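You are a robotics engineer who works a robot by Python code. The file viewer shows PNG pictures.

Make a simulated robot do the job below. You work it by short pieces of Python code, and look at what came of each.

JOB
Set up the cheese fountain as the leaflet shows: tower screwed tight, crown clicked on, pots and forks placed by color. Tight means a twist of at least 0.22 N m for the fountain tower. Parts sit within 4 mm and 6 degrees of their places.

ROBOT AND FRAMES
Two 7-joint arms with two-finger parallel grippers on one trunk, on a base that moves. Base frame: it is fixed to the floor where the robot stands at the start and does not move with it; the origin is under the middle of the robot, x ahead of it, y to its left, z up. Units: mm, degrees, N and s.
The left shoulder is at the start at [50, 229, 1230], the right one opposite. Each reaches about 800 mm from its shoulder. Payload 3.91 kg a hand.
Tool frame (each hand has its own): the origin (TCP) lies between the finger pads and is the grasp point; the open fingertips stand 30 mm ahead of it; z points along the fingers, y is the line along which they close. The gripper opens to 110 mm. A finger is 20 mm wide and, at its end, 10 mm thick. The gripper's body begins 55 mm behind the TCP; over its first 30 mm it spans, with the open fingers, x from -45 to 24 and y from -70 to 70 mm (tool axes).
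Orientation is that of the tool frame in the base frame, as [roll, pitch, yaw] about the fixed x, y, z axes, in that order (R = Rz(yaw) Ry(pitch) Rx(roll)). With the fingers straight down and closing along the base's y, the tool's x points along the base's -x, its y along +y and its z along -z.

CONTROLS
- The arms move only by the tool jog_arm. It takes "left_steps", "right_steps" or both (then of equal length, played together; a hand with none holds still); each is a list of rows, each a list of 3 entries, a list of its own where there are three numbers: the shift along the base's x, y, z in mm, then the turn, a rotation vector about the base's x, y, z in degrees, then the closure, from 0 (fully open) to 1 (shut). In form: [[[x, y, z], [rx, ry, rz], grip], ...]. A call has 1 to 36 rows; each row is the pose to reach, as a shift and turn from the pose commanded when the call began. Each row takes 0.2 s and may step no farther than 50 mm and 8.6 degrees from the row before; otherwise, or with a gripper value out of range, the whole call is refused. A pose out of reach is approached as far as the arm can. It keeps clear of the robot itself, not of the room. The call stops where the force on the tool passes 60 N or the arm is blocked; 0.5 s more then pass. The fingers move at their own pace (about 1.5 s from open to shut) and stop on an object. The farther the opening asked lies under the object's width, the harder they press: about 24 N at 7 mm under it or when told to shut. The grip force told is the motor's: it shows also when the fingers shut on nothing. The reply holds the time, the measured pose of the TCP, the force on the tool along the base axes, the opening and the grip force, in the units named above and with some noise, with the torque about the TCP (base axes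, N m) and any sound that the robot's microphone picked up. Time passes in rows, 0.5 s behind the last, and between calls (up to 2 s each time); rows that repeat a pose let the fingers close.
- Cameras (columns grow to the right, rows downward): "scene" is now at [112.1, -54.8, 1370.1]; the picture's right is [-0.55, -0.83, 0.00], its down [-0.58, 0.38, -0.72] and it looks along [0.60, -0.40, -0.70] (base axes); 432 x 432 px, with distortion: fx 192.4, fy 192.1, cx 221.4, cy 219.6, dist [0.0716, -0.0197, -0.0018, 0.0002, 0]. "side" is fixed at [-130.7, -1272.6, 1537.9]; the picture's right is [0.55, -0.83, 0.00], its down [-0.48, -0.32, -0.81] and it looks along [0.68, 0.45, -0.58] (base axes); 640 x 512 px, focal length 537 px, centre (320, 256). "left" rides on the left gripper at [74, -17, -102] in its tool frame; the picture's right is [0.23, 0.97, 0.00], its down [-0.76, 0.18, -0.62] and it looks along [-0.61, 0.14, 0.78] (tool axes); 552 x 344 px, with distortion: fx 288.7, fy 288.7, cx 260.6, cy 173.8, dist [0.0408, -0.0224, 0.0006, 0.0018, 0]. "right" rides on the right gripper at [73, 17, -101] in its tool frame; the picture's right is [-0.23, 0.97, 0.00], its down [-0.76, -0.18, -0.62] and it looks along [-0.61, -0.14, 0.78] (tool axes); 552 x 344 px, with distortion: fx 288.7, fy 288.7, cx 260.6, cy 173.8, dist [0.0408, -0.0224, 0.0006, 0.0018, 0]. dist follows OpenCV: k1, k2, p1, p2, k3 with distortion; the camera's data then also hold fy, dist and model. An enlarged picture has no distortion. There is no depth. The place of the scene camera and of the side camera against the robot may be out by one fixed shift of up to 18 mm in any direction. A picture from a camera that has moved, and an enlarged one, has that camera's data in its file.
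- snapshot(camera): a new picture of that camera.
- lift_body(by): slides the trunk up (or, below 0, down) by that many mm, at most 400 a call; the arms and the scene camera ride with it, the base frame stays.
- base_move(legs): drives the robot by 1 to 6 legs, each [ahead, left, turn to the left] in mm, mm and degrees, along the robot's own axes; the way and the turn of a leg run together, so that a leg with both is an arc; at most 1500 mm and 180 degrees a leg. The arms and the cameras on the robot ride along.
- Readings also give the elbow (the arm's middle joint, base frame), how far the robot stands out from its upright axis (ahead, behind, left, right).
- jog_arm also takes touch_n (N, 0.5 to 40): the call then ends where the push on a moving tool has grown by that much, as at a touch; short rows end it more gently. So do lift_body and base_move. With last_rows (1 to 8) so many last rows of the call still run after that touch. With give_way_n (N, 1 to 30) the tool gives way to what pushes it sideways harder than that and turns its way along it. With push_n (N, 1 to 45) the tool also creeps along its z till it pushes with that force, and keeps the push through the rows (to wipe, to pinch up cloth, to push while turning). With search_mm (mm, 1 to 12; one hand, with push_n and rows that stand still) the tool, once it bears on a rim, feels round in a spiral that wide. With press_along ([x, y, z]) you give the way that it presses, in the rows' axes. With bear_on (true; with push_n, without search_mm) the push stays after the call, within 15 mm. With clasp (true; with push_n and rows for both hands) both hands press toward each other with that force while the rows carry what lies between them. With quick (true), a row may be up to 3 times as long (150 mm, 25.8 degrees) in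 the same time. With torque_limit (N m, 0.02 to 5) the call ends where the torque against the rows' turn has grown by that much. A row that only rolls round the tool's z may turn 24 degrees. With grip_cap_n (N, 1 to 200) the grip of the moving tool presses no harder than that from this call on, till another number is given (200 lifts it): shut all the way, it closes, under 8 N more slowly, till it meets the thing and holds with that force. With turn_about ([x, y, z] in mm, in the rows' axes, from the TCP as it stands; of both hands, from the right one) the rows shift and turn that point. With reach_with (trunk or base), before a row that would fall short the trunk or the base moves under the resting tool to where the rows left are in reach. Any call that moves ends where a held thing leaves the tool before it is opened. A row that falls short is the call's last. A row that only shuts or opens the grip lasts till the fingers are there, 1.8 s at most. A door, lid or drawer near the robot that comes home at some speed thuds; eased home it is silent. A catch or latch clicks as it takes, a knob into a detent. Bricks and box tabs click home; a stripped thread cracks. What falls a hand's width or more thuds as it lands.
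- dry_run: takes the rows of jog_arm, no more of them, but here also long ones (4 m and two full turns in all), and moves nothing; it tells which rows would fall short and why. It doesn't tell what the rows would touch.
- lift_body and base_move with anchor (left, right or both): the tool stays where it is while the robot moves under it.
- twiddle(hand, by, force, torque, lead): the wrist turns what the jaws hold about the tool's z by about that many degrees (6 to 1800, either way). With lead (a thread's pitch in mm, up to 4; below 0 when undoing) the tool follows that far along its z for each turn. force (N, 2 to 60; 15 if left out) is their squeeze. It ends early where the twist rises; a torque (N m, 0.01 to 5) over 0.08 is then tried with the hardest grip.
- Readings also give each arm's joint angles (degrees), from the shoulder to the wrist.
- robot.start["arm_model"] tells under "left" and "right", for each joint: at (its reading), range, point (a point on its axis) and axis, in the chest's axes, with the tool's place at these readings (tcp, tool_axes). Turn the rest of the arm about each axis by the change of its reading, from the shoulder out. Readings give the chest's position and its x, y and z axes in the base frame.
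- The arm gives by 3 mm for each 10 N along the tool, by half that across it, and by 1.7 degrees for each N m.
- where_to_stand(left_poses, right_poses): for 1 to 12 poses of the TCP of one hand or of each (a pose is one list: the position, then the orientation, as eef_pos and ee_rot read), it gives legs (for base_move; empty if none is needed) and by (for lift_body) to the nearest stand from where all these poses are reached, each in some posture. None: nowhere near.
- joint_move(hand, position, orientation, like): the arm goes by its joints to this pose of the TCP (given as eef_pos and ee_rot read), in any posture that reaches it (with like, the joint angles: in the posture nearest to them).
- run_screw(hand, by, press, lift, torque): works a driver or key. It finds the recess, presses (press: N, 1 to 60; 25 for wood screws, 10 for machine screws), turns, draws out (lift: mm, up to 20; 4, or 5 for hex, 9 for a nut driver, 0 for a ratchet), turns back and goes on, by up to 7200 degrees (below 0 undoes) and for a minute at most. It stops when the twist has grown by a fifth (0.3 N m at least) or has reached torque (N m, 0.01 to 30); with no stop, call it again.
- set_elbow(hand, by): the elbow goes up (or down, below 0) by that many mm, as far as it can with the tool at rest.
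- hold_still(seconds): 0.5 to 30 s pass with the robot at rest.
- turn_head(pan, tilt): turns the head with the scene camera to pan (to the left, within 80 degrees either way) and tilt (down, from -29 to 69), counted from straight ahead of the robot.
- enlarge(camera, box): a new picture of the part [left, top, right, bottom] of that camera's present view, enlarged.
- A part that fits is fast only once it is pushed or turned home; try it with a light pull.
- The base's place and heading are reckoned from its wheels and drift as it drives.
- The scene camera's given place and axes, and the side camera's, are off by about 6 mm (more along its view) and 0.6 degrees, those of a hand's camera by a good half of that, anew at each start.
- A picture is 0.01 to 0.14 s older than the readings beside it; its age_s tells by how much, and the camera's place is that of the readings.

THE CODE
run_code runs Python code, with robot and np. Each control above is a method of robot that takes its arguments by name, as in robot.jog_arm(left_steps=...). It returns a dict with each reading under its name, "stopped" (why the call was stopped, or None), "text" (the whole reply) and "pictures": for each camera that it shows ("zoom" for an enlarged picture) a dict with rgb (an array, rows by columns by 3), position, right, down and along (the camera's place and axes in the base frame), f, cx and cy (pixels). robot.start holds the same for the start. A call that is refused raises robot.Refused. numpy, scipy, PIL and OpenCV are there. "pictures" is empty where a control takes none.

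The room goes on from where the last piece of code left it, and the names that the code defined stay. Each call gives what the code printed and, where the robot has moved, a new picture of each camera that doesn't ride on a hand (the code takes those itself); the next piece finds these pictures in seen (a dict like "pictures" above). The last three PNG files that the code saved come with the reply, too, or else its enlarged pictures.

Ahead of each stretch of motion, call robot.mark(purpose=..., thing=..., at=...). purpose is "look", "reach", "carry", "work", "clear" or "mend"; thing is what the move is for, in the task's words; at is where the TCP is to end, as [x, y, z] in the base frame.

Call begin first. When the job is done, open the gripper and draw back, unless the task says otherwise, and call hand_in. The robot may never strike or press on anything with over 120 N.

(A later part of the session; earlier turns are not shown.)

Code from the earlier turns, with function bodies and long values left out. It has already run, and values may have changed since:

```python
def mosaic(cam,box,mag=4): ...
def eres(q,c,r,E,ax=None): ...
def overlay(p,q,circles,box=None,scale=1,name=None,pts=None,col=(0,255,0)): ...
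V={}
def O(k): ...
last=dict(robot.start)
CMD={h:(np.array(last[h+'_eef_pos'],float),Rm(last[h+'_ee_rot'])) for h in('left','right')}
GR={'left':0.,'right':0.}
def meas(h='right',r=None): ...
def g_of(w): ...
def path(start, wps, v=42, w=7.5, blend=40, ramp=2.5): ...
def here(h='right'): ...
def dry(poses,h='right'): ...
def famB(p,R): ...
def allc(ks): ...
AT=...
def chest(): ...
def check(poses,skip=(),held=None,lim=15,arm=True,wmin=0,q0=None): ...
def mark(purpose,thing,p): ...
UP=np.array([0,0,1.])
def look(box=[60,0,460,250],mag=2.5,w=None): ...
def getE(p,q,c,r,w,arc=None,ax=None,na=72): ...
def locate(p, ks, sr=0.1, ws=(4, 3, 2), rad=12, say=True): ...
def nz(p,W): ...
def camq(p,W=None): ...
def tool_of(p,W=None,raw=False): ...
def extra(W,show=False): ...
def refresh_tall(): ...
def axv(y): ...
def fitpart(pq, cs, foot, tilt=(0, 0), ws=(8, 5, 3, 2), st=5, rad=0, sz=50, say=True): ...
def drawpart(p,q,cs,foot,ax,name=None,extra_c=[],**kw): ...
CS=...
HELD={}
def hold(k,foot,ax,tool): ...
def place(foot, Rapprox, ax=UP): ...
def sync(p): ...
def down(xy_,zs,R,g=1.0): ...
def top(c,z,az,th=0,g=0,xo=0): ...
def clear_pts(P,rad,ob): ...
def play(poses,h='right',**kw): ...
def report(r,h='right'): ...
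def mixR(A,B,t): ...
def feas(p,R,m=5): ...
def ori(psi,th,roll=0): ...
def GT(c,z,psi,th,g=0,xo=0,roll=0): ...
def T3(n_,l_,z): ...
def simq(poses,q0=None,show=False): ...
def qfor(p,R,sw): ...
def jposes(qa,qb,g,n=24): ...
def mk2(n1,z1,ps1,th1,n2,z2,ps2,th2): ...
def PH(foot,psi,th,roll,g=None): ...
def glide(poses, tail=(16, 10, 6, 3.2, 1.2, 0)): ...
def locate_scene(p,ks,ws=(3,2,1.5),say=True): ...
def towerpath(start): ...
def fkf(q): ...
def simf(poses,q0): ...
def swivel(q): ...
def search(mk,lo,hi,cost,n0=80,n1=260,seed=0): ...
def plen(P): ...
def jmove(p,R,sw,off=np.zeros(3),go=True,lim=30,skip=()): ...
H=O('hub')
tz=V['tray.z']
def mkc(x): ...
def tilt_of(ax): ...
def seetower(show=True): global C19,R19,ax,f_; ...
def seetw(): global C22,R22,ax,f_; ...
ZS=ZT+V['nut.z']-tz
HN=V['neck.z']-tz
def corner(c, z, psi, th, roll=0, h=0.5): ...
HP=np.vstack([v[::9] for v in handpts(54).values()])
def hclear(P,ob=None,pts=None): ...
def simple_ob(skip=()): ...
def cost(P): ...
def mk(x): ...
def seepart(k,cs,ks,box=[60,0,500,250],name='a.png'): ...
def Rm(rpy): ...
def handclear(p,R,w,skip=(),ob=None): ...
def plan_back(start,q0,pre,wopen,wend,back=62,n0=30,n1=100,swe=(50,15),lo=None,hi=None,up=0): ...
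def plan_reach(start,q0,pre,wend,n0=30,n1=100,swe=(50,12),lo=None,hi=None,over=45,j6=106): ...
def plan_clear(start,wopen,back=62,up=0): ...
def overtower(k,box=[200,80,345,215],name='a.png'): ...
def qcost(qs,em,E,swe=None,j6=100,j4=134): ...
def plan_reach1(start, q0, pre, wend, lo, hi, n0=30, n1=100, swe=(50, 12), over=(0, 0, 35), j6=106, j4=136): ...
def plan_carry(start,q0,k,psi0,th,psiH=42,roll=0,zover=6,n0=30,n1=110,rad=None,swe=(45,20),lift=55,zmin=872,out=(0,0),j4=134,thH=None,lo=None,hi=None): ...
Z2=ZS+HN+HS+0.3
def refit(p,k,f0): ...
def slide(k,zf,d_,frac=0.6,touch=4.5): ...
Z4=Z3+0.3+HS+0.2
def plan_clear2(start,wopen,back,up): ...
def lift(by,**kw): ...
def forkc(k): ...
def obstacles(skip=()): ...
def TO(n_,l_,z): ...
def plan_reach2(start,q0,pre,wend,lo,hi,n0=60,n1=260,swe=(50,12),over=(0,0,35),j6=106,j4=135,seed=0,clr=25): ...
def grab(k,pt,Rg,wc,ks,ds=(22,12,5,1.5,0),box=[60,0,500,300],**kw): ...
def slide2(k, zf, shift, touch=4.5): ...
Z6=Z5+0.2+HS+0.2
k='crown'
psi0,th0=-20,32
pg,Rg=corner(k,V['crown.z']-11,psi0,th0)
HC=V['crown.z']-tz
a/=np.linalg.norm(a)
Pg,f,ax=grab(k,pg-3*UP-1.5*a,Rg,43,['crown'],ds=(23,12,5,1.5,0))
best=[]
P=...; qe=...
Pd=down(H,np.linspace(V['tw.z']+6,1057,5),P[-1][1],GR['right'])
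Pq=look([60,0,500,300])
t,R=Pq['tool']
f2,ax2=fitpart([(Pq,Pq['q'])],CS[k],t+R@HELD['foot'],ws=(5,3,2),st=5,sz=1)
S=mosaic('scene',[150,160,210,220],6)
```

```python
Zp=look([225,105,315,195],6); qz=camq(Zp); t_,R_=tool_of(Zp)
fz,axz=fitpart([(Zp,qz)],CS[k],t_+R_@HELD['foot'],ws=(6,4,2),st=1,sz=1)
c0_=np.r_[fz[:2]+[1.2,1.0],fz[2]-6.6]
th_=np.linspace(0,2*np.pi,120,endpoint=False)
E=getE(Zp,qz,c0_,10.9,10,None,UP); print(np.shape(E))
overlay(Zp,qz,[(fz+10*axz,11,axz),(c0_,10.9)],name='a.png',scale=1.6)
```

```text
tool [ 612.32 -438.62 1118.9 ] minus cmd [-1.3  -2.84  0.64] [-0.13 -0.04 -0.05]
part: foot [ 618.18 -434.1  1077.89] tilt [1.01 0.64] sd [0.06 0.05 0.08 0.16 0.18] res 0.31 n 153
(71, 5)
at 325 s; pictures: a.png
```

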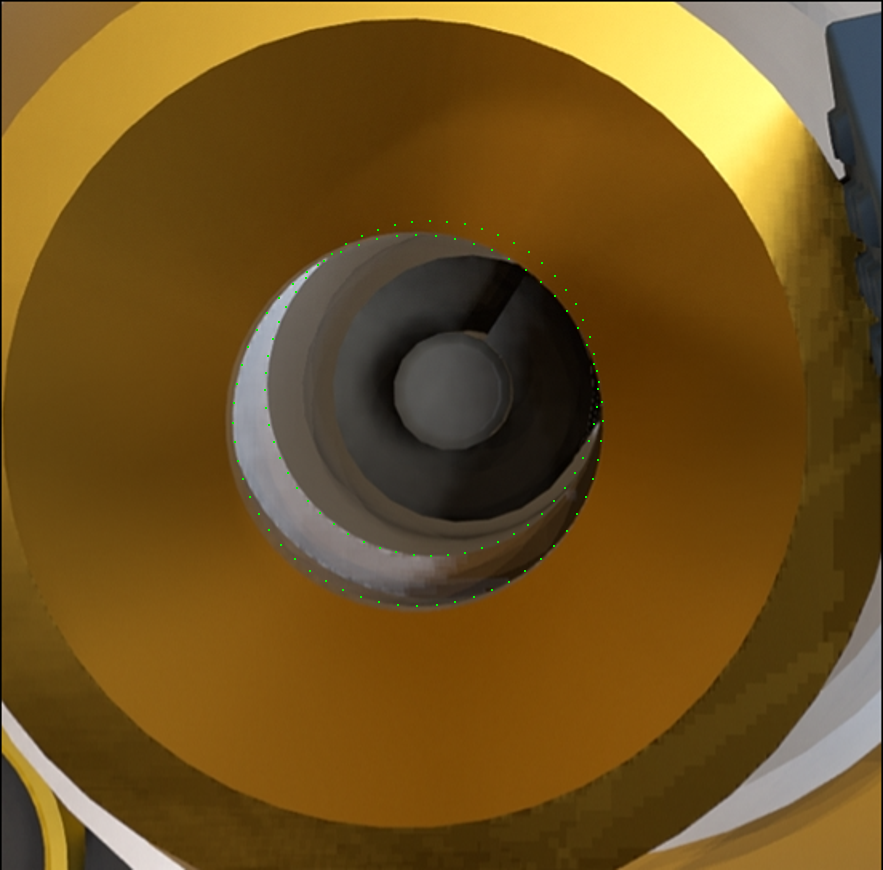

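```python
off=np.array([-0.9,-0.5,0.6]); CMD['right']=(CMD['right'][0]+off,CMD['right'][1])
Rc=CMD['right'][1]; g=GR['right']; zt=V['tw.z']
Pd=[(*place([*H,z],Rc),g) for z in (zt+4.5,zt+2,zt,zt-2,zt-4,zt-6,zt-8,zt-10,zt-12)]
r=play(Pd,touch_n=5); print([l for l in r['text'].split('\n') if 'sound' in l.lower() or 'click' in l.lower()])
def seecrown():
    p=look([60,0,500,300]); locate(p,['b2','hR','rR','hG','hB'],0.08,rad=10); t,R=p['tool']; print('foot by grip',t+R@HELD['foot'],H,'read',meas()[0]+meas()[1]@HELD['foot'])
    f2,ax2=fitpart([(p,p['q'])],CS[k],t+R@HELD['foot'],ws=(5,3,2),st=5,sz=2)
    drawpart(p,p['q'],CS[k],f2,ax2,'a.png',allc(['b2','hG','hR','rR','hB']))
    S=mosaic('scene',[155,165,205,215],6); S['st']='Ac'
    overlay(S,camq(S),[(f2,21,ax2),(f2+HC*ax2,27,ax2),(np.r_[H,Z6+HN],20)],name='b.png',scale=1.6); return p,f2
Pq,f2=seecrown()
```

```text
t 327.7 stop: None | eef_pos=[612.7, -435.9, 1102.5] ee_rot=[179.0, -32.1, 35.6] wrist_force=[0.0, -0.1, 2.5] ft_torque=[-0.12, -0.09, 0.02] width=51.3 grip_force=23.4 joint angles=[52.1, 29.5, -38.7, 99.8, 31.4, -100.5, -134.7] elbow=[513.3, -755.2, 1119.5] chest z 1277.2 {'heard': 'snap'}
[]
tool [ 613.83 -434.5  1101.7 ] minus cmd [0.22 1.28 1.44] [-0.43 -0.25  0.07]
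located: off [-0.11 -0.99  0.28 -0.02  0.02  0.  ] sd [0.24 0.26 0.13 0.05 0.06 0.02] res 0.15 n 388 tool [ 613.73 -435.49 1101.98]
foot by grip [ 620.16 -431.56 1061.35] [ 619.9  -431.54] read [ 619.24 -431.89 1061.9 ]
part: foot [ 619.88 -430.55 1060.9 ] tilt [ 2.5  -0.16] sd [0.14 0.12 0.16 0.39 0.44] res 0.22 n 177
at 328 s; pictures: scene, side, a.png, b.png
```

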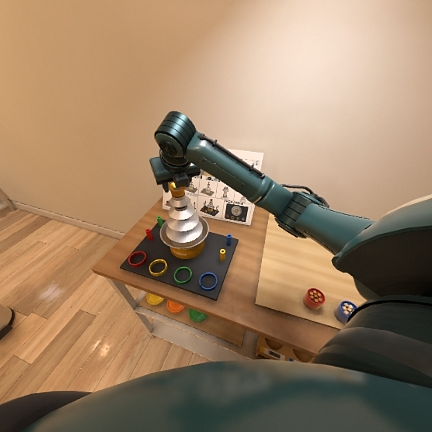

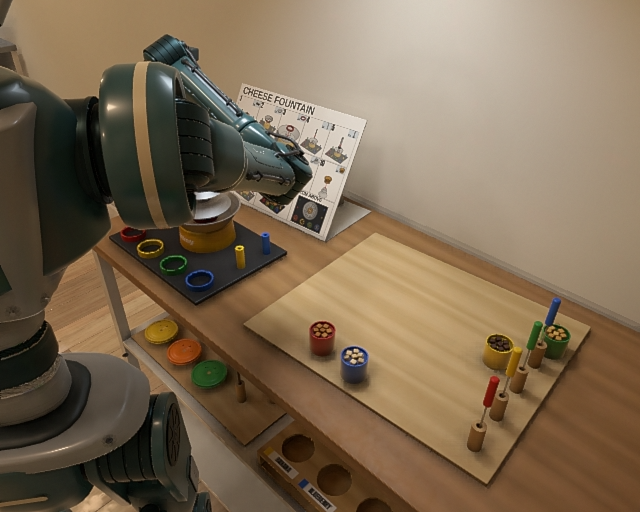

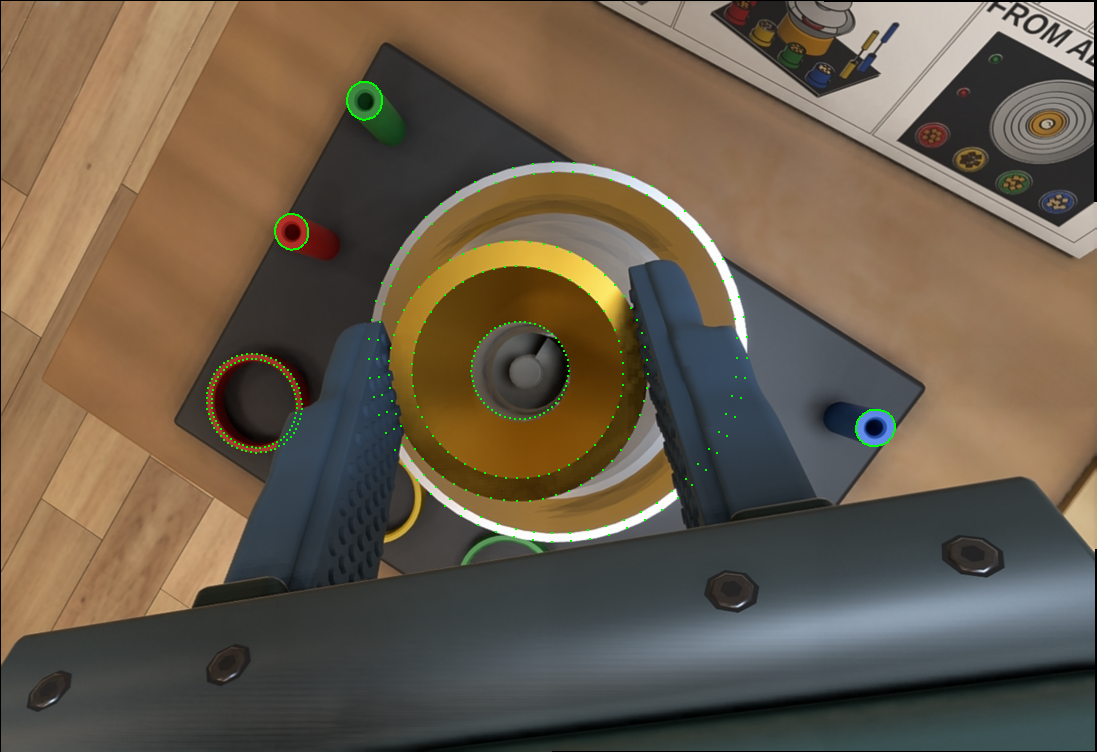

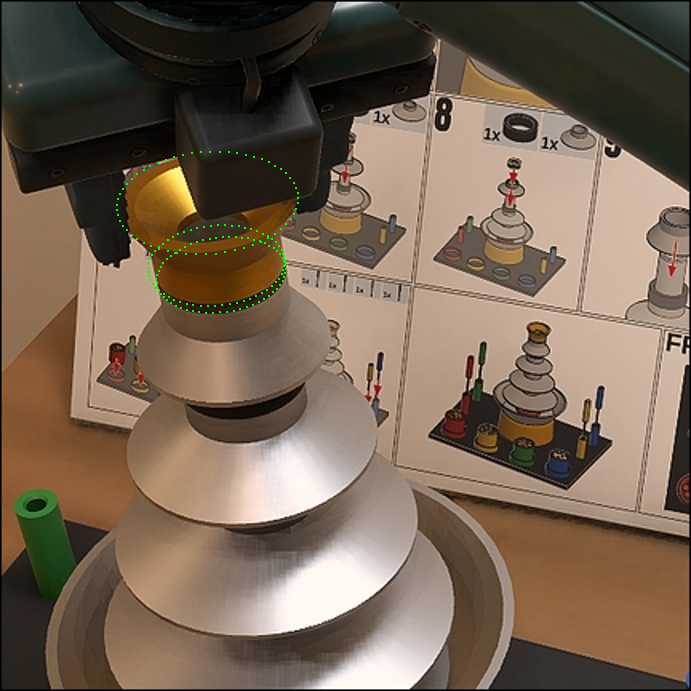

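```python
p0,R0,g=here()
mark('work','crown',p0)
Pd=[(p0+UP*d,R0,g) for d in (-1.2,-2.4,-2.4,-1,1,2.4,3.3,3.3,3.3,3.3)]
r=play(Pd); print(r['text'].split('right_eef_pos')[1][:400]); print({k_:v for k_,v in r.items() if 'mean' in k_ or 'heard' in k_})
Pq,f3=seecrown(); print('crown moved',f3-f2)
```

```text
t 329.7 stop: None | eef_pos=[612.8, -435.8, 1102.5] ee_rot=[179.1, -31.7, 35.7] wrist_force=[-3.7, 0.0, -3.8] ft_torque=[-0.09, -0.06, 0.03] width=51.3 grip_force=23.9 joint angles=[52.3, 29.4, -38.8, 99.6, 31.7, -100.6, -134.7] elbow=[516.8, -754.5, 1117.2] chest z 1277.1 
: [612.8, -435.8, 1102.5]
right_ee_rot: [179.1, -31.7, 35.7]
right_wrist_force: [-3.7, 0.0, -3.8]
right_mean force: [-3.36, -0.17, -3.8]
right_ft_torque: [-0.09, -0.06, 0.03]
right_width: 51.3
right_grip_force: 23.9
right_joint angles: [52.3, 29.4, -38.8, 99.6, 31.7, -100.6, -134.7]
right_elbow: [516.8, -754.5, 1117.2]
right joints allow a turn about the tool's z of: [220.0, -50.0]
trunk travel le
{'left_mean force': [0.08, -0.39, 0.36], 'right_mean force': [-3.36, -0.17, -3.8]}
tool [ 615.03 -435.3  1102.1 ] minus cmd [ 1.42  0.47 -1.47] [-0.53  0.13  0.03]
located: off [-1.01 -0.05 -0.13 -0.04 -0.03  0.07] sd [0.24 0.26 0.13 0.05 0.06 0.02] res 0.14 n 389 tool [ 614.02 -435.35 1101.97]
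foot by grip [ 620.23 -431.51 1061.3 ] [ 619.9  -431.54] read [ 619.06 -431.88 1061.84]
part: foot [ 619.95 -430.51 1060.87] tilt [2.33 0.18] sd [0.14 0.12 0.16 0.37 0.43] res 0.19 n 181
crown moved [ 0.07  0.05 -0.03]
at 330 s; pictures: scene, side, a.png, b.png
```

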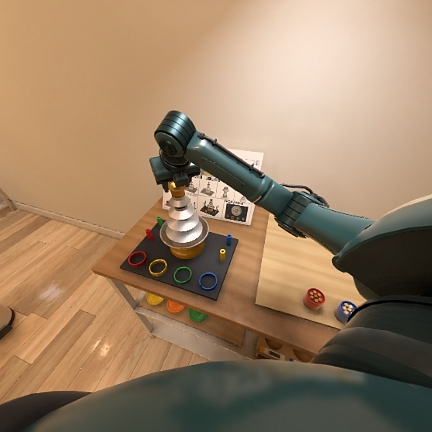

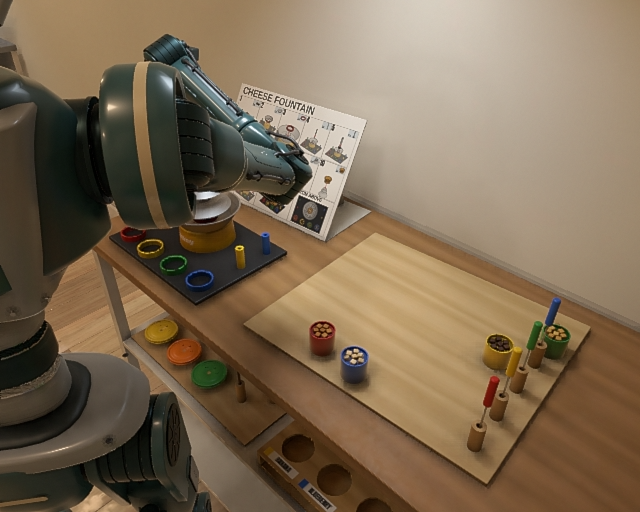

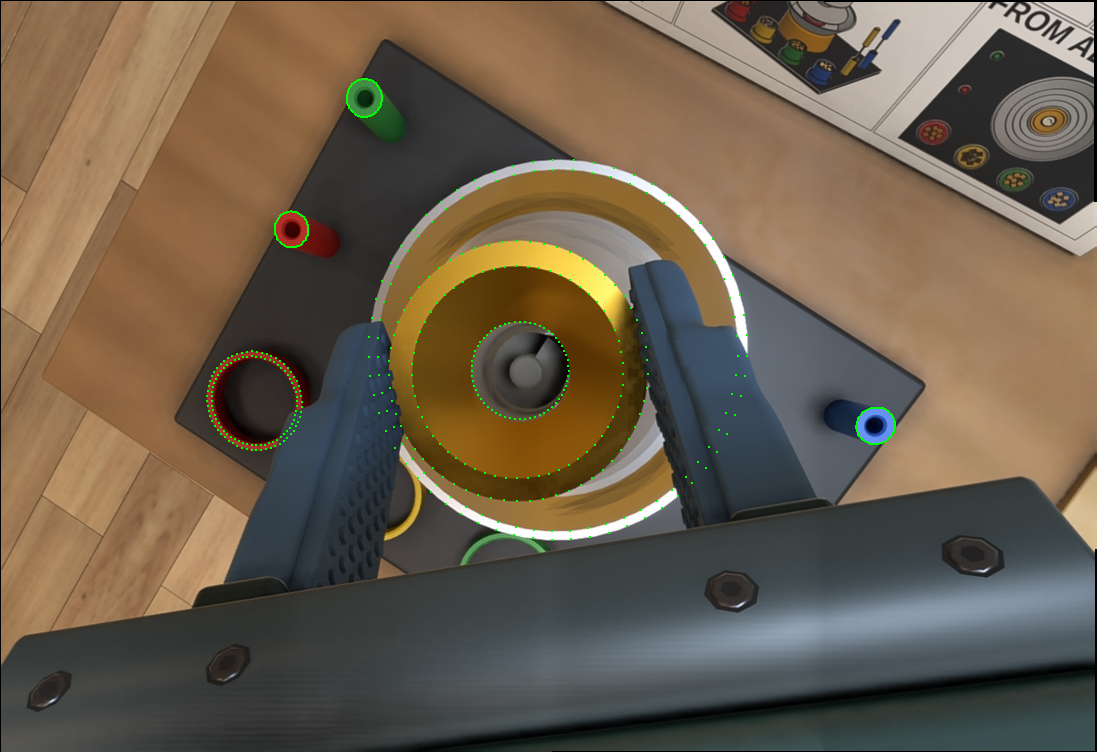

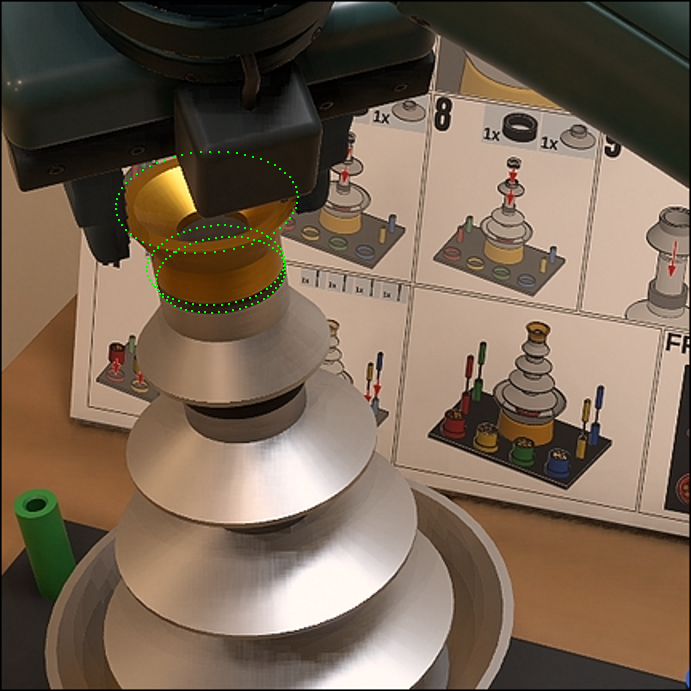

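```python
AT['crown']=np.array([*H,1061.4])
mz=V['mat.z']
def feas2(p,R,dz=0,m=8):
    c,Rz=chest(); c=c+UP*dz; rs=[r for r in famB(Rz.T@(p-c),Rz.T@R) if r[3]>m]; d=np.linalg.norm(Rz.T@(p-190*R[:,2]-c)-[50,-229,0])
    return d,([x[0] for x in rs][0],rs[-1][0]) if rs else None
for th in(25,35,45):
    print('theta',th)
    for x in 'RYGB':
        ob=obstacles(('r'+x,))+[('p'+y,*O('r'+y),24,800,860) for y in 'RYGB' if y!=x]
        row=[]
        for psi in range(0,91,10):
            p,R=corner('r'+x,mz+20,psi,th,h=3); c=handclear(p,R,60,ob=ob)[0]; d,sw=feas2(p,R)
            row.append(f'{psi}:{c[0]}{c[1][0]:.0f}/d{d:.0f}'+('' if sw else 'X'))
        print('r'+x,' '.join(row))
```

```text
theta 25
rR 0:pY18/d624X 10:pY17/d611X 20:pY19/d600 30:pY23/d589 40:pY28/d581 50:bowl30/d574 60:bowl22/d570 70:bowl17/d568 80:bowl16/d569 90:bowl14/d572
rY 0:pR18/d544 10:pR16/d532 20:pR18/d521 30:bowl19/d511 40:bowl13/d503 50:bowl8/d497 60:bowl5/d493 70:bowl3/d492 80:bowl1/d493 90:bowl-3/d497
rG 0:pB18/d463 10:pB18/d452 20:pB17/d442 30:pB19/d433 40:pB23/d426 50:pB29/d421 60:bowl26/d419 70:bowl20/d419 80:bowl14/d421 90:bowl9/d426
rB 0:pG18/d395 10:pG18/d385 20:pG16/d376 30:pG18/d369 40:pG20/d364 50:rG23/d361 60:rG27/d360 70:rG33/d362 80:rG38/d366 90:rG44/d372
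theta 35
rR 0:pY18/d626X 10:pY16/d608X 20:pY15/d592 30:pY17/d577 40:pY21/d564 50:pY26/d554 60:bowl21/d548 70:bowl12/d546 80:bowl6/d547 90:bowl3/d552
rY 0:pR18/d547 10:pR18/d530 20:pR20/d514 30:pR21/d500 40:bowl20/d488 50:bowl14/d479 60:bowl9/d474 70:bowl0/d472 80:bowl-3/d474 90:bowl-3/d480
rG 0:pB18/d467 10:pB18/d451 20:pB16/d436 30:pB15/d423 40:pB17/d413 50:pB21/d406 60:pB27/d403 70:bowl27/d403 80:bowl21/d406 90:bowl15/d413
rB 0:pG18/d399 10:pG18/d385 20:pG18/d372 30:pG20/d362 40:pG21/d354 50:pG25/d350 60:rG30/d349 70:rG36/d351 80:rG41/d357 90:hY45/d366
theta 45
rR 0:pY18/d633X 10:pY16/d611X 20:pY12/d590 30:pY11/d571 40:pY13/d555 50:pY14/d542 60:pY14/d534 70:bowl9/d531 80:bowl-3/d532 90:bowl-3/d539
rY 0:pR18/d556 10:pR20/d534 20:pG19/d514 30:pG16/d496 40:pG16/d481 50:pG14/d470 60:bowl12/d463 70:bowl1/d461 80:bowl-3/d463 90:bowl-3/d471
rG 0:pB18/d477 10:pB18/d457 20:pB15/d439 30:pB12/d423 40:pB11/d410 50:pB13/d401 60:pB14/d396 70:pB14/d396 80:pB14/d401 90:pB14/d410
rB 0:pG18/d410 10:pG18/d393 20:pG20/d377 30:pG21/d364 40:pG23/d354 50:pG27/d349 60:pG32/d347 70:pG39/d351 80:rG44/d358 90:hY45/d369
at 330 s; pictures: none, as the robot has not moved
```

```python
for th in(25,35,45):
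    print('theta',th)
    for x in 'RBYG':
        gone={'R':(),'B':('pR',),'Y':('pR','pB'),'G':('pR','pB','pY')}[x]
        ob=obstacles(('p'+x,)+gone); row=[]
        for psi in range(-110,21,10):
            p,R=corner('p'+x,tz+20,psi,th,h=3); c=min([handclear(p,R,w,ob=ob)[0] for w in(58,48)],key=lambda x:x[1][0]); d,sw=feas2(p,R)
            row.append(f'{psi}:{c[0]}{c[1][0]:.0f}/d{d:.0f}'+(f'[{sw[0]},{sw[1]}]' if sw else 'X'))
        print('p'+x,' '.join(row))
```

```text
theta 25
pR -110:pB38/d362[75,125] -100:pB42/d353[70,125] -90:pB42/d343[-10,125] -80:pB37/d334[-5,125] -70:pB32/d324[0,125] -60:pB25/d315[0,125] -50:pB20/d307[5,130] -40:pB17/d300[5,130] -30:pB15/d295[10,130] -20:pB14/d291[15,130] -10:pB16/d289[20,85] 0:pB16/d289[25,80] 10:pB15/d291[45,75] 20:pB17/d295[60,75]
pB -110:standR185/d353[-10,95] -100:pY190/d343[-5,95] -90:fR188/d333[0,90] -80:fR186/d324[5,90] -70:fR185/d315[10,85] -60:fR182/d308[15,80] -50:fR179/d302[20,75] -40:standR177/d298[25,75] -30:standR175/d296[30,70] -20:fR170/d296[35,70] -10:fR165/d298[45,70] 0:fR161/d302[60,70] 10:fR160/d308X 20:standR153/d315[45,50]
pY -110:standB12/d550[-20,130] -100:standB15/d538[-20,120] -90:standB20/d526[-20,110] -80:standG19/d515[-20,105] -70:standG13/d506[-20,100] -60:standG10/d498[-20,95] -50:standG8/d492[-5,95] -40:standG8/d489[10,90] -30:fG1/d489[-20,90] -20:fG-6/d490[-20,90] -10:fG-6/d495[-20,85] 0:fG-4/d501[-20,35] 10:fG-3/d510[-20,65] 20:fG-5/d520[-20,90]
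pG -110:standB-5/d651X -100:standB-4/d638X -90:fB-5/d626X -80:fB-7/d615X -70:fB-7/d605[-20,130] -60:fB-5/d598[-20,130] -50:fB-3/d592[-20,130] -40:fB-3/d589[15,130] -30:fB-5/d588[55,130] -20:fB-5/d590[-20,0] -10:fB-6/d594[-20,40] 0:fB-7/d601[-20,130] 10:fB-5/d609[-20,130] 20:fB-5/d620X
theta 35
pR -110:pB39/d388[85,125] -100:pB44/d376[85,125] -90:pB43/d363[85,125] -80:pB39/d351[-10,125] -70:pB33/d338[-5,125] -60:pB27/d325[-5,125] -50:pB22/d314[0,130] -40:pB18/d304[5,130] -30:pB18/d297[10,130] -20:pB16/d291[15,130] -10:pB16/d288[25,130] 0:pB16/d288[35,75] 10:pB14/d291[50,70] 20:pB13/d297[65,70]
pB -110:standR187/d372[-15,130] -100:pY192/d359[-5,130] -90:pY194/d345[0,130] -80:pY196/d333[5,130] -70:standR193/d321[10,130] -60:standR187/d311[15,130] -50:standR182/d303[25,85] -40:standR178/d297[30,75] -30:standR176/d294[40,70] -20:standR175/d294[50,70] -10:fR171/d297[55,70] 0:fR164/d303[65,70] 10:fR160/d311X 20:standR150/d321[60,70]
pY -110:standB13/d558[-20,130] -100:standB16/d540[-20,130] -90:standB22/d524[-20,130] -80:standG20/d508[-20,115] -70:standG15/d494[-20,105] -60:standG11/d483[-20,100] -50:standG11/d475[-10,95] -40:standG9/d470[10,90] -30:standG10/d469[-20,90] -20:fG5/d472[-20,85] -10:fG-6/d478[-20,85] 0:fG-7/d488[-20,40] 10:fG-6/d500[-20,85] 20:fG-4/d515[-20,85]
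pG -110:standB-3/d656X -100:standB-4/d638X -90:standB-4/d621X -80:standB-6/d605[-20,130] -70:fB-6/d591[-20,130] -60:fB-6/d579[-20,130] -50:fB-5/d571[-20,130] -40:fB-6/d566[10,130] -30:fB-5/d565[40,130] -20:fB-4/d568[-20,125] -10:fB-4/d574[-20,35] 0:fG-4/d584[-20,130] 10:fB-4/d597[-20,125] 20:fB-5/d612X
theta 45
pR -110:pB42/d419[95,130] -100:pB46/d404[95,130] -90:pB45/d389[-15,130] -80:pB41/d374[-10,125] -70:pB36/d359[-10,125] -60:pB29/d344[-5,125] -50:pB24/d331[-5,125] -40:pB20/d319[0,130] -30:pB19/d310[5,130] -20:pB18/d303[15,130] -10:pB16/d299[25,130] 0:pB16/d299[40,130] 10:pB13/d303[55,70] 20:pB10/d309X
pB -110:standR189/d397[-15,130] -100:pY194/d381[-10,130] -90:pY195/d366[-5,130] -80:pY198/d350[0,130] -70:standR195/d336[5,130] -60:standR189/d324[15,130] -50:standR184/d314[20,130] -40:standR180/d307[30,130] -30:standR177/d304[45,70] -20:standR176/d304[55,70] -10:standR175/d307[70,70] 0:fR169/d314[75,75] 10:fR161/d324X 20:standR148/d336[75,75]
pY -110:standB15/d571[-20,130] -100:standB19/d549[-20,130] -90:standB24/d528[-20,130] -80:standG23/d508[-20,130] -70:standG17/d491[-20,125] -60:standG13/d476[-20,110] -50:standG12/d466[-15,100] -40:standG10/d460[5,95] -30:standG10/d458[-20,90] -20:standG9/d462[-20,90] -10:standG6/d470[-20,90] 0:fY-4/d482[-20,50] 10:fG-7/d498[-20,90] 20:fG-5/d516[-20,90]
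pG -110:standB-1/d666X -100:standB-4/d643X -90:standB-4/d621X -80:standB-6/d601[-20,130] -70:standB-7/d583[-20,130] -60:standB-3/d568[-20,130] -50:fB-6/d558[-20,130] -40:fB-6/d551[5,130] -30:fB-7/d550[-20,125] -20:fB-5/d554[-20,120] -10:fB-6/d562[-20,120] 0:fB-7/d574[-20,115] 10:fB-5/d591[-20,110] 20:fB-6/d610[-20,105]
at 330 s; pictures: none, as the robot has not moved
```

```python
def armclear(qs,ob):
    c,Rz=chest(); A=[];rad=[]
    for q in qs:
        pts=fkf(q)[2]@Rz.T+c; A.append(np.vstack([np.linspace(pts[3],pts[5],6),np.linspace(pts[1],pts[3],4)[1:3]])); rad.append([68,56,50,50,50,58,60,60])
    d=clear_pts(np.vstack(A),np.concatenate(rad),ob); return min(d.values())
def coarse_ob(skip=()):
    o=[x for x in obstacles(tuple(skip)+('big','mid','small','cap','sp1','sp2','sp3','bowl','seal','hub','auger')) ]
    o+=[('bowl',*H,86,885,901.5),('bowl',*H,76,866,885),('big',*H,64,903,912),('big',*H,45,912,921),('mid',*H,53,945,953),('mid',*H,38,953,962),('small',*H,42,987,998),('cap',*H,31,1029,1040),('stack',*H,21,900,1060)]
    return o
def plan_move(start,q0,first,last_,lo,hi,th,held=None,skip=(),n0=40,n1=200,swe=None,j6=106,j4=137,clr=22,v=42,w=7,seed=0,blend=(130,130),tail=(11,6,3,1,0),cut=(2,3),acl=40,roll=0,ramp=2.5):
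    # first, last_: fixed way points; free via points (n,l,z,psi) for the held foot, or (n,l,z,psi,th) for the empty hand
    ob=coarse_ob(skip); m=4 if held is not None else 5; nv=len(lo)//m; g=last_[0][2]
    pts=HP if held is None else np.vstack([HP,held[::6]])
    def mk(x):
        via=[PH(T3(*x[i*m:i*m+3]),x[i*m+3],th,roll,g) if held is not None else (T3(*x[i*m:i*m+3]),ori(x[i*m+3],x[i*m+4],roll),g) for i in range(nv)]
        return path(start,list(first)+via+list(last_),v=v,w=w,blend=[30]*len(first)+list(blend[:nv])+[35]*len(last_),ramp=ramp)
    def cost(P):
        qs,em,E=simf(P,q0)
        return qcost(qs,em,E,swe=swe,j6=j6,j4=j4)+plen(P)+max(0,clr-hclear(P[cut[0]:-cut[1]],ob,pts))*0.8+max(0,acl-armclear(qs[::2],ob))*0.4
    x=search(mk,lo,hi,cost,n0,n1,seed); P=glide(mk(x),tail); qs,em,E=simf(P,q0); print('path',len(P),qs[-1].round(0),'sw',swivel(qs[-1]).round(),qs.min(0).round(0),qs.max(0).round(0),round(em,1)); return P,qs[-1]
k='pR'; psi0,th0=-28,33
pg,Rg=corner(k,tz+20,psi0,th0,h=3)
p0,R0,g=here(); p1=p0+[0.8,0,-1.8]
Pc=[(p1,R0,g)]+plan_clear((p1,R0,g),68,back=48); q1=simf(Pc,last['right_joint angles'])[0][-1]; print(q1,swivel(q1))
ge=g_of(62)
P,qe=plan_move(Pc[-1],q1,[],[(pg+TO(14,10,70),Rg,ge),(pg+UP*34,Rg,ge)],[640,-560,980,0,20,640,-740,900,-30,20],[760,-440,1150,50,50,800,-560,1050,35,45],th0,swe=(55,15),tail=(9,4,1,0))
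check(Pc+P,lim=22)
```

```text
[  54.55   30.17  -36.61  105.72   34.58 -107.79 -132.91] 46.16772515646716
search 20.6 [ 758. -440. 1143.   50.   49.  785. -660.  964.    4.   44.]
path 21 [-49.  38.   8. 136.  -2. -92. -76.] sw 69.0 [ -49.   32.  -36.  107.   -2. -107. -140.] [ 54.  66.  12. 139.  38. -75. -76.] 1.8
clear: fing-crown -5.3@0.0, fing-tower 6.3@0.0, fing-pR 10.9@0.99, fing-cap 13.6@0.0
joints end [-49.  37.   8. 136.  -2. -91. -77.] min [ -49.   30.  -38.  100.   -2. -108. -140.] max [ 55.  66.  12. 139.  38. -76. -77.] err 0.2
at 330 s; pictures: none, as the robot has not moved
```

```python
Preach,Pclear=P,Pc
qg=simf([(pg+UP*d,Rg,ge) for d in(24,12,0)],qe)[0][-1]; print(qg.round())
AT0=dict(AT); hold(k,AT[k],UP,(pg,Rg)); gh=g_of(48)
try:
    f0=AT0[k]; psiR=47
    first=[PH(f0+UP*22,psi0,th0,0,gh)]; last_=[PH([*O('rR'),mz+48],psiR,th0,0,gh),PH([*O('rR'),mz+20],psiR,th0,0,gh)]
    for seed in(0,1):
        P,qe2=plan_move((pg,Rg,gh),qg,first,last_,[600,-700,835,-30,520,-480,840,0],[720,-520,930,50,600,-330,930,60],th0,held=HELD['pts'],v=36,w=6,seed=seed,j4=138,cut=(3,4),clr=20)
        check(P,held=HELD['pts'],q0=qg,lim=25)
finally: AT.update(AT0)
```

```text
[-47.  37.   3. 130.  -5. -87. -74.]
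search 14.9 [ 618. -613.  849.   -7.  532. -400.  854.   29.]
path 24 [  42.   -1.  -46.   59.    3.  -68. -131.] sw 31.0 [ -48.   -1.  -46.   59.  -10. -102. -131.] [ 42.  39.   5. 134.   4. -68. -74.] 0.7
clear: held-rR 4.8@0.98, held-table 7.0@0.0, fing-bowl 18.2@0.73, fing-pB 22.6@0.0, held-rB 22.6@0.42, fing-rR 24.8@0.98, held-rG 24.9@0.55
joints end [  42.   -2.  -46.   59.    3.  -68. -131.] min [ -48.   -2.  -46.   59.  -11. -102. -131.] max [ 42.  39.   5. 134.   4. -68. -74.] err 0.2
search 14.9 [ 607. -574.  841.    4.  551. -336.  889.   20.]
path 24 [  42.   -2.  -46.   59.    3.  -68. -131.] sw 30.0 [ -48.   -2.  -46.   59.  -10. -105. -131.] [ 42.  39.   5. 134.   3. -68. -74.] 0.7
clear: held-rR 4.8@0.98, held-table 7.1@0.0, fing-bowl 16.2@0.73, fing-pB 22.6@0.0, held-bowl 23.7@0.67, fing-rR 24.8@0.98
joints end [  41.   -2.  -45.   59.    3.  -68. -131.] min [ -48.   -2.  -45.   59.  -11. -105. -131.] max [ 42.  39.   5. 134.   3. -68. -74.] err 0.2
at 330 s; pictures: none, as the robot has not moved
```

```python
HPOT=V['pot.z']-tz
for x in 'RYGB': CS['p'+x]=[(HPOT,23.95,None),(HPOT,21.9,None)]
t_=dry(Pclear+Preach)
if 'every row' in t_:
    mark('clear','crown',Pclear[-1][0]); r=play(Pclear)
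    mark('reach','red pot',pg); r=play(Preach)
    Pk,fk_=seepart(k,CS[k],['pR','pB','pY'],box=[60,0,552,300])
    Sd=mosaic('side',[180,120,260,230],6); Sd['st']='S0'
    S=mosaic('scene',[150,175,215,255],6); S['st']='Ac'; locate_scene(S,['b2'])
    overlay(S,S['q'],[(np.r_[H,1061.4+HC],27),(np.r_[H,1061.4],21),(np.r_[H,Z6],31.1),(np.r_[H,Z4],42.1),(np.r_[H,Z2],53.3),(np.r_[H,ZS],64.1)],name='b.png',scale=1.6)
```

```text
27 rows: every row is in reach
t 331.5 stop: None | eef_pos=[594.7, -449.1, 1142.8] ee_rot=[179.1, -31.7, 35.7] wrist_force=[-0.8, 0.9, -0.8] ft_torque=[0.01, 0.0, 0.01] width=68.2 grip_force=0.0 joint angles=[55.2, 30.0, -37.2, 105.3, 34.8, -108.2, -132.7] elbow=[525.0, -750.6, 1133.0] chest z 1277.1 
t 336.0 stop: None | eef_pos=[473.9, -862.2, 894.0] ee_rot=[179.6, -33.0, -36.7] wrist_force=[0.5, -0.5, 1.0] ft_torque=[-0.02, -0.04, -0.01] width=62.0 grip_force=0.0 joint angles=[-49.3, 42.3, 5.1, 136.3, -0.5, -92.5, -70.9] elbow=[283.4, -1075.1, 1113.7] chest z 1278.4 
tool [ 475.43 -863.92  893.58] minus cmd [ 1.87 -0.41  0.09] [-0.41  0.13  0.15]
located: off [-0.98  1.33 -0.15 -0.01  0.01 -0.04] sd [0.08 0.07 0.14 0.07 0.08 0.04] res 0.15 n 144 tool [ 474.46 -862.59  893.43]
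located-read [ 0.56 -0.39 -0.57] located-cmd [ 0.89  0.92 -0.07] [-0.42  0.14  0.1 ]
part: foot [ 477.46 -866.56  808.93] tilt [ 0. -0.] sd [0.05 0.05 0.14 0.05 0.05] res 0.2 n 144
pR moved [-0.07 -0.08  0.04]
scene off [-0.03  0.12 -0.04  0.   -0.    0.  ] res 0.09
at 336 s; pictures: scene, side, a.png, b.png
```

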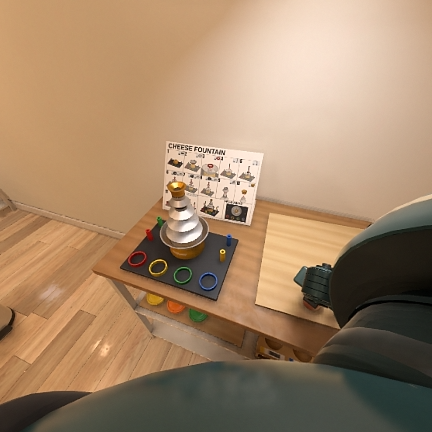

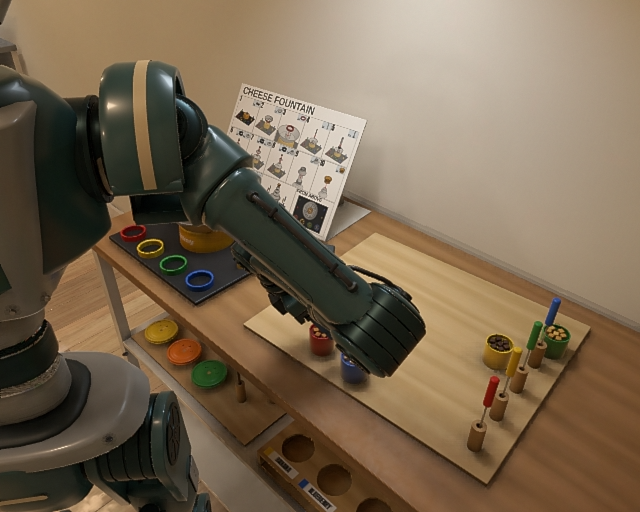

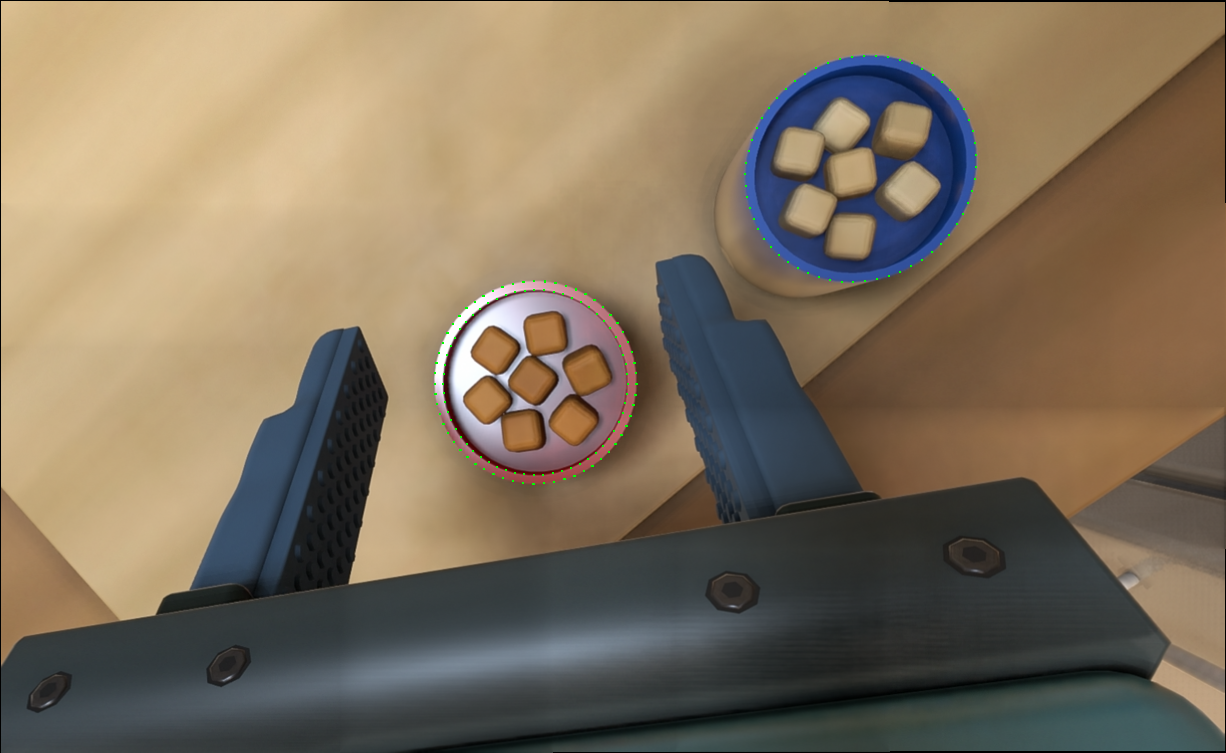

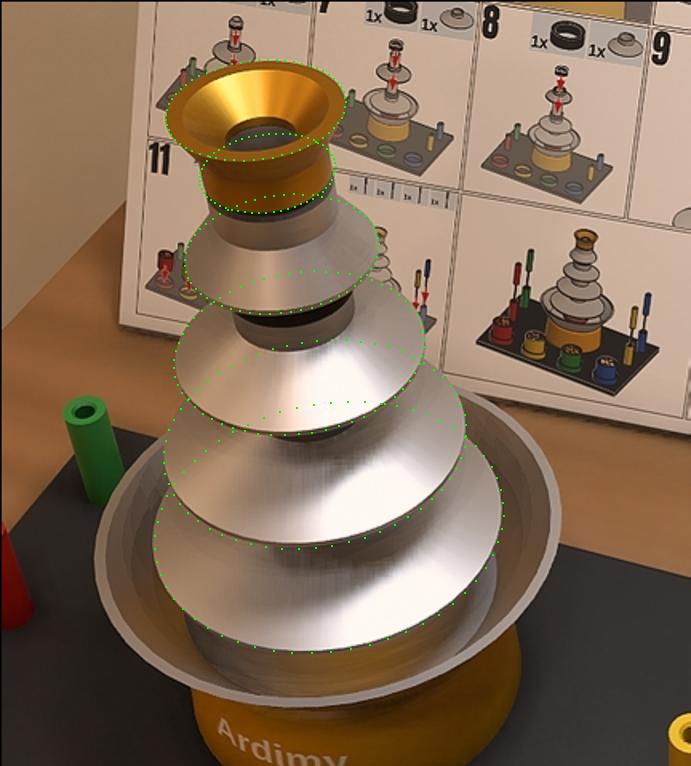

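```python
CMD['right']=(CMD['right'][0]+[0.7,0.6,0],CMD['right'][1])
Pg,f,ax=grab(k,pg,Rg,39,['pB','pR'],ds=(27,16,7,2,0),box=[60,0,552,300])
hold(k,f,UP,Pg['tool']); print(HELD['foot'])
gh=GR['right']; f0=here()[0]+here()[1]@HELD['foot']
first=[PH(f0+UP*22,psi0,th0,0,gh)]; last_=[PH([*O('rR'),mz+48],psiR,th0,0,gh),PH([*O('rR'),mz+20],psiR,th0,0,gh)]
P,qe=plan_move(here(),last['right_joint angles'],first,last_,[590,-700,845,-30,510,-480,850,0],[700,-520,920,50,590,-330,920,60],th0,held=HELD['pts'],v=36,w=6,j4=138,cut=(3,4),clr=27)
check(P,held=HELD['pts'],lim=28,wmin=48); dry(P)
```

```text
clear: 
joints end [-47.  41.   1. 130.  -4. -87. -70.] min [-49.  41.   1. 130.  -4. -91. -71.] max [-47.  42.   5. 135.  -1. -87. -70.] err 0.2
t 337.9 stop: None | eef_pos=[474.8, -863.4, 859.8] ee_rot=[179.6, -33.1, -37.0] wrist_force=[-0.2, -1.3, -0.5] ft_torque=[0.02, -0.01, 0.02] width=47.2 grip_force=19.6 joint angles=[-46.7, 40.8, 0.4, 129.9, -3.7, -88.2, -69.4] elbow=[280.1, -1064.6, 1102.5] chest z 1278.4 
tool [ 473.78 -863.32  858.1 ] minus cmd [ 0.21  0.19 -1.39] [-0.34  0.12 -0.27]
located: off [ 0.37 -0.28  0.18 -0.01  0.01  0.18] sd [0.07 0.06 0.14 0.07 0.08 0.05] res 0.43 n 106 tool [ 474.14 -863.6   858.28]
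located-cmd [ 0.58 -0.09 -1.21]
part: foot [ 477.82 -866.2   808.48] tilt [ 0.2  -0.22] sd [0.64 0.62 0.17 0.83 0.86] res 0.18 n 106
pR moved [ 0.3   0.28 -0.41]
[-23.43  -0.44  44.18]
search 15.0 [ 620. -590.  848.   -2.  520. -391.  865.   25.]
path 24 [  43.   -1.  -48.   58.    5.  -68. -129.] sw 33.0 [ -48.   -1.  -48.   58.  -10. -104. -130.] [ 43.  43.   2. 134.   5. -68. -70.] 0.7
clear: held-rR 4.8@0.98, held-table 7.9@0.0, fing-pB 22.6@0.0, fing-bowl 23.6@0.75, fing-rR 23.8@0.98, held-rB 26.3@0.4, fing-table 27.1@0.0
joints end [  43.   -1.  -48.   58.    4.  -68. -129.] min [ -48.   -1.  -48.   58.  -10. -104. -130.] max [ 43.  43.   2. 134.   5. -68. -70.] err 0.2
24 rows: every row is in reach
at 338 s; pictures: scene, side, b.png
```

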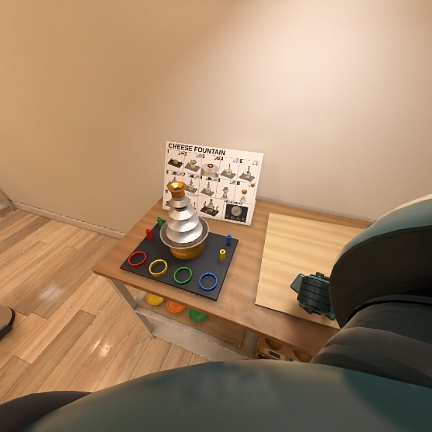

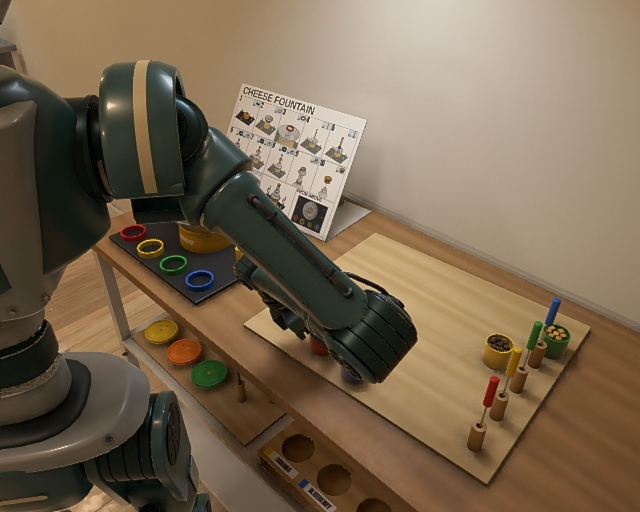

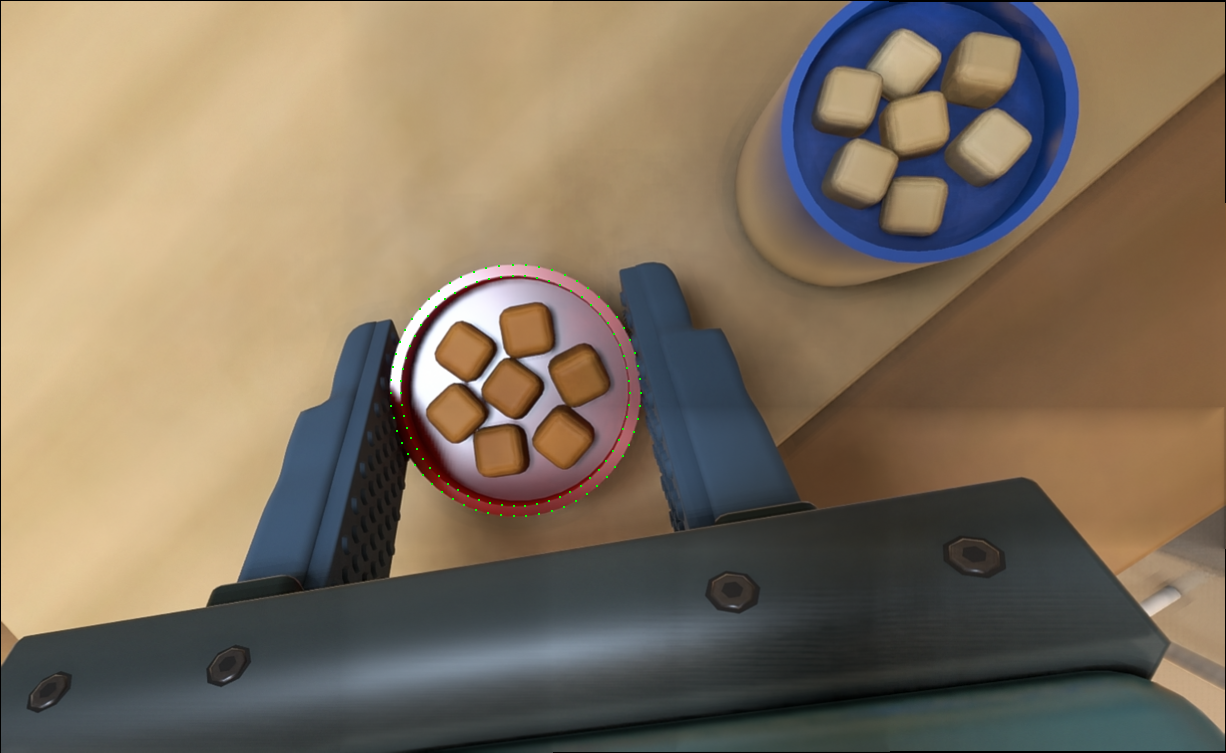

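```python
def overring(k,ks):
    x=k[1]; p=look([60,0,552,300]); locate(p,ks,0.08,rad=10); t,R=p['tool']
    f2,ax2=fitpart([(p,p['q'])],CS[k],t+R@HELD['foot'],tilt=tilt_of(R@HELD['ax']),ws=(5,3,2),st=0.3,sz=1)
    d=f2-np.r_[O('r'+x),mz]; print('pot-ring',d.round(2),'slip',(f2-t-R@HELD['foot']).round(2),'loc-cmd',(t-CMD['right'][0]).round(2),'read-cmd',(meas()[0]-CMD['right'][0]).round(2))
    drawpart(p,p['q'],CS[k],f2,ax2,'a.png',allc(ks)); return p,d
mark('carry','red pot',place([*O('rR'),mz],P[-1][1])[0]); r=play(P)
Pq,d_=overring(k,['rR','hR','hG','b2','rY'])
```

```text
t 343.2 stop: None | eef_pos=[521.0, -283.0, 883.1] ee_rot=[179.5, -33.0, 37.7] wrist_force=[0.1, 0.0, -0.3] ft_torque=[-0.01, -0.01, 0.02] width=47.2 grip_force=19.7 joint angles=[43.2, -0.8, -49.1, 57.9, 5.1, -68.4, -128.1] elbow=[399.4, -643.7, 1061.3] chest z 1278.4 
tool [ 519.52 -282.86  884.01] minus cmd [ 0.94 -0.21  0.39] [-0.1   0.11 -0.51]
located: off [ 0.52 -1.4  -1.23 -0.01  0.01  0.02] sd [0.11 0.12 0.16 0.08 0.07 0.06] res 0.58 n 76 tool [ 520.04 -284.26  882.78]
part: foot [ 523.47 -281.64  832.86] tilt [-0.13  0.1 ] sd [0.22 0.22 0.16 0.3  0.29] res 0.21 n 107
pot-ring [ 1.43 -1.87 19.04] slip [ 0.04 -0.14 -0.1 ] loc-cmd [ 1.47 -1.61 -0.84] read-cmd [ 2.42 -0.35 -0.52]
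at 343 s; pictures: scene, side, a.png
```

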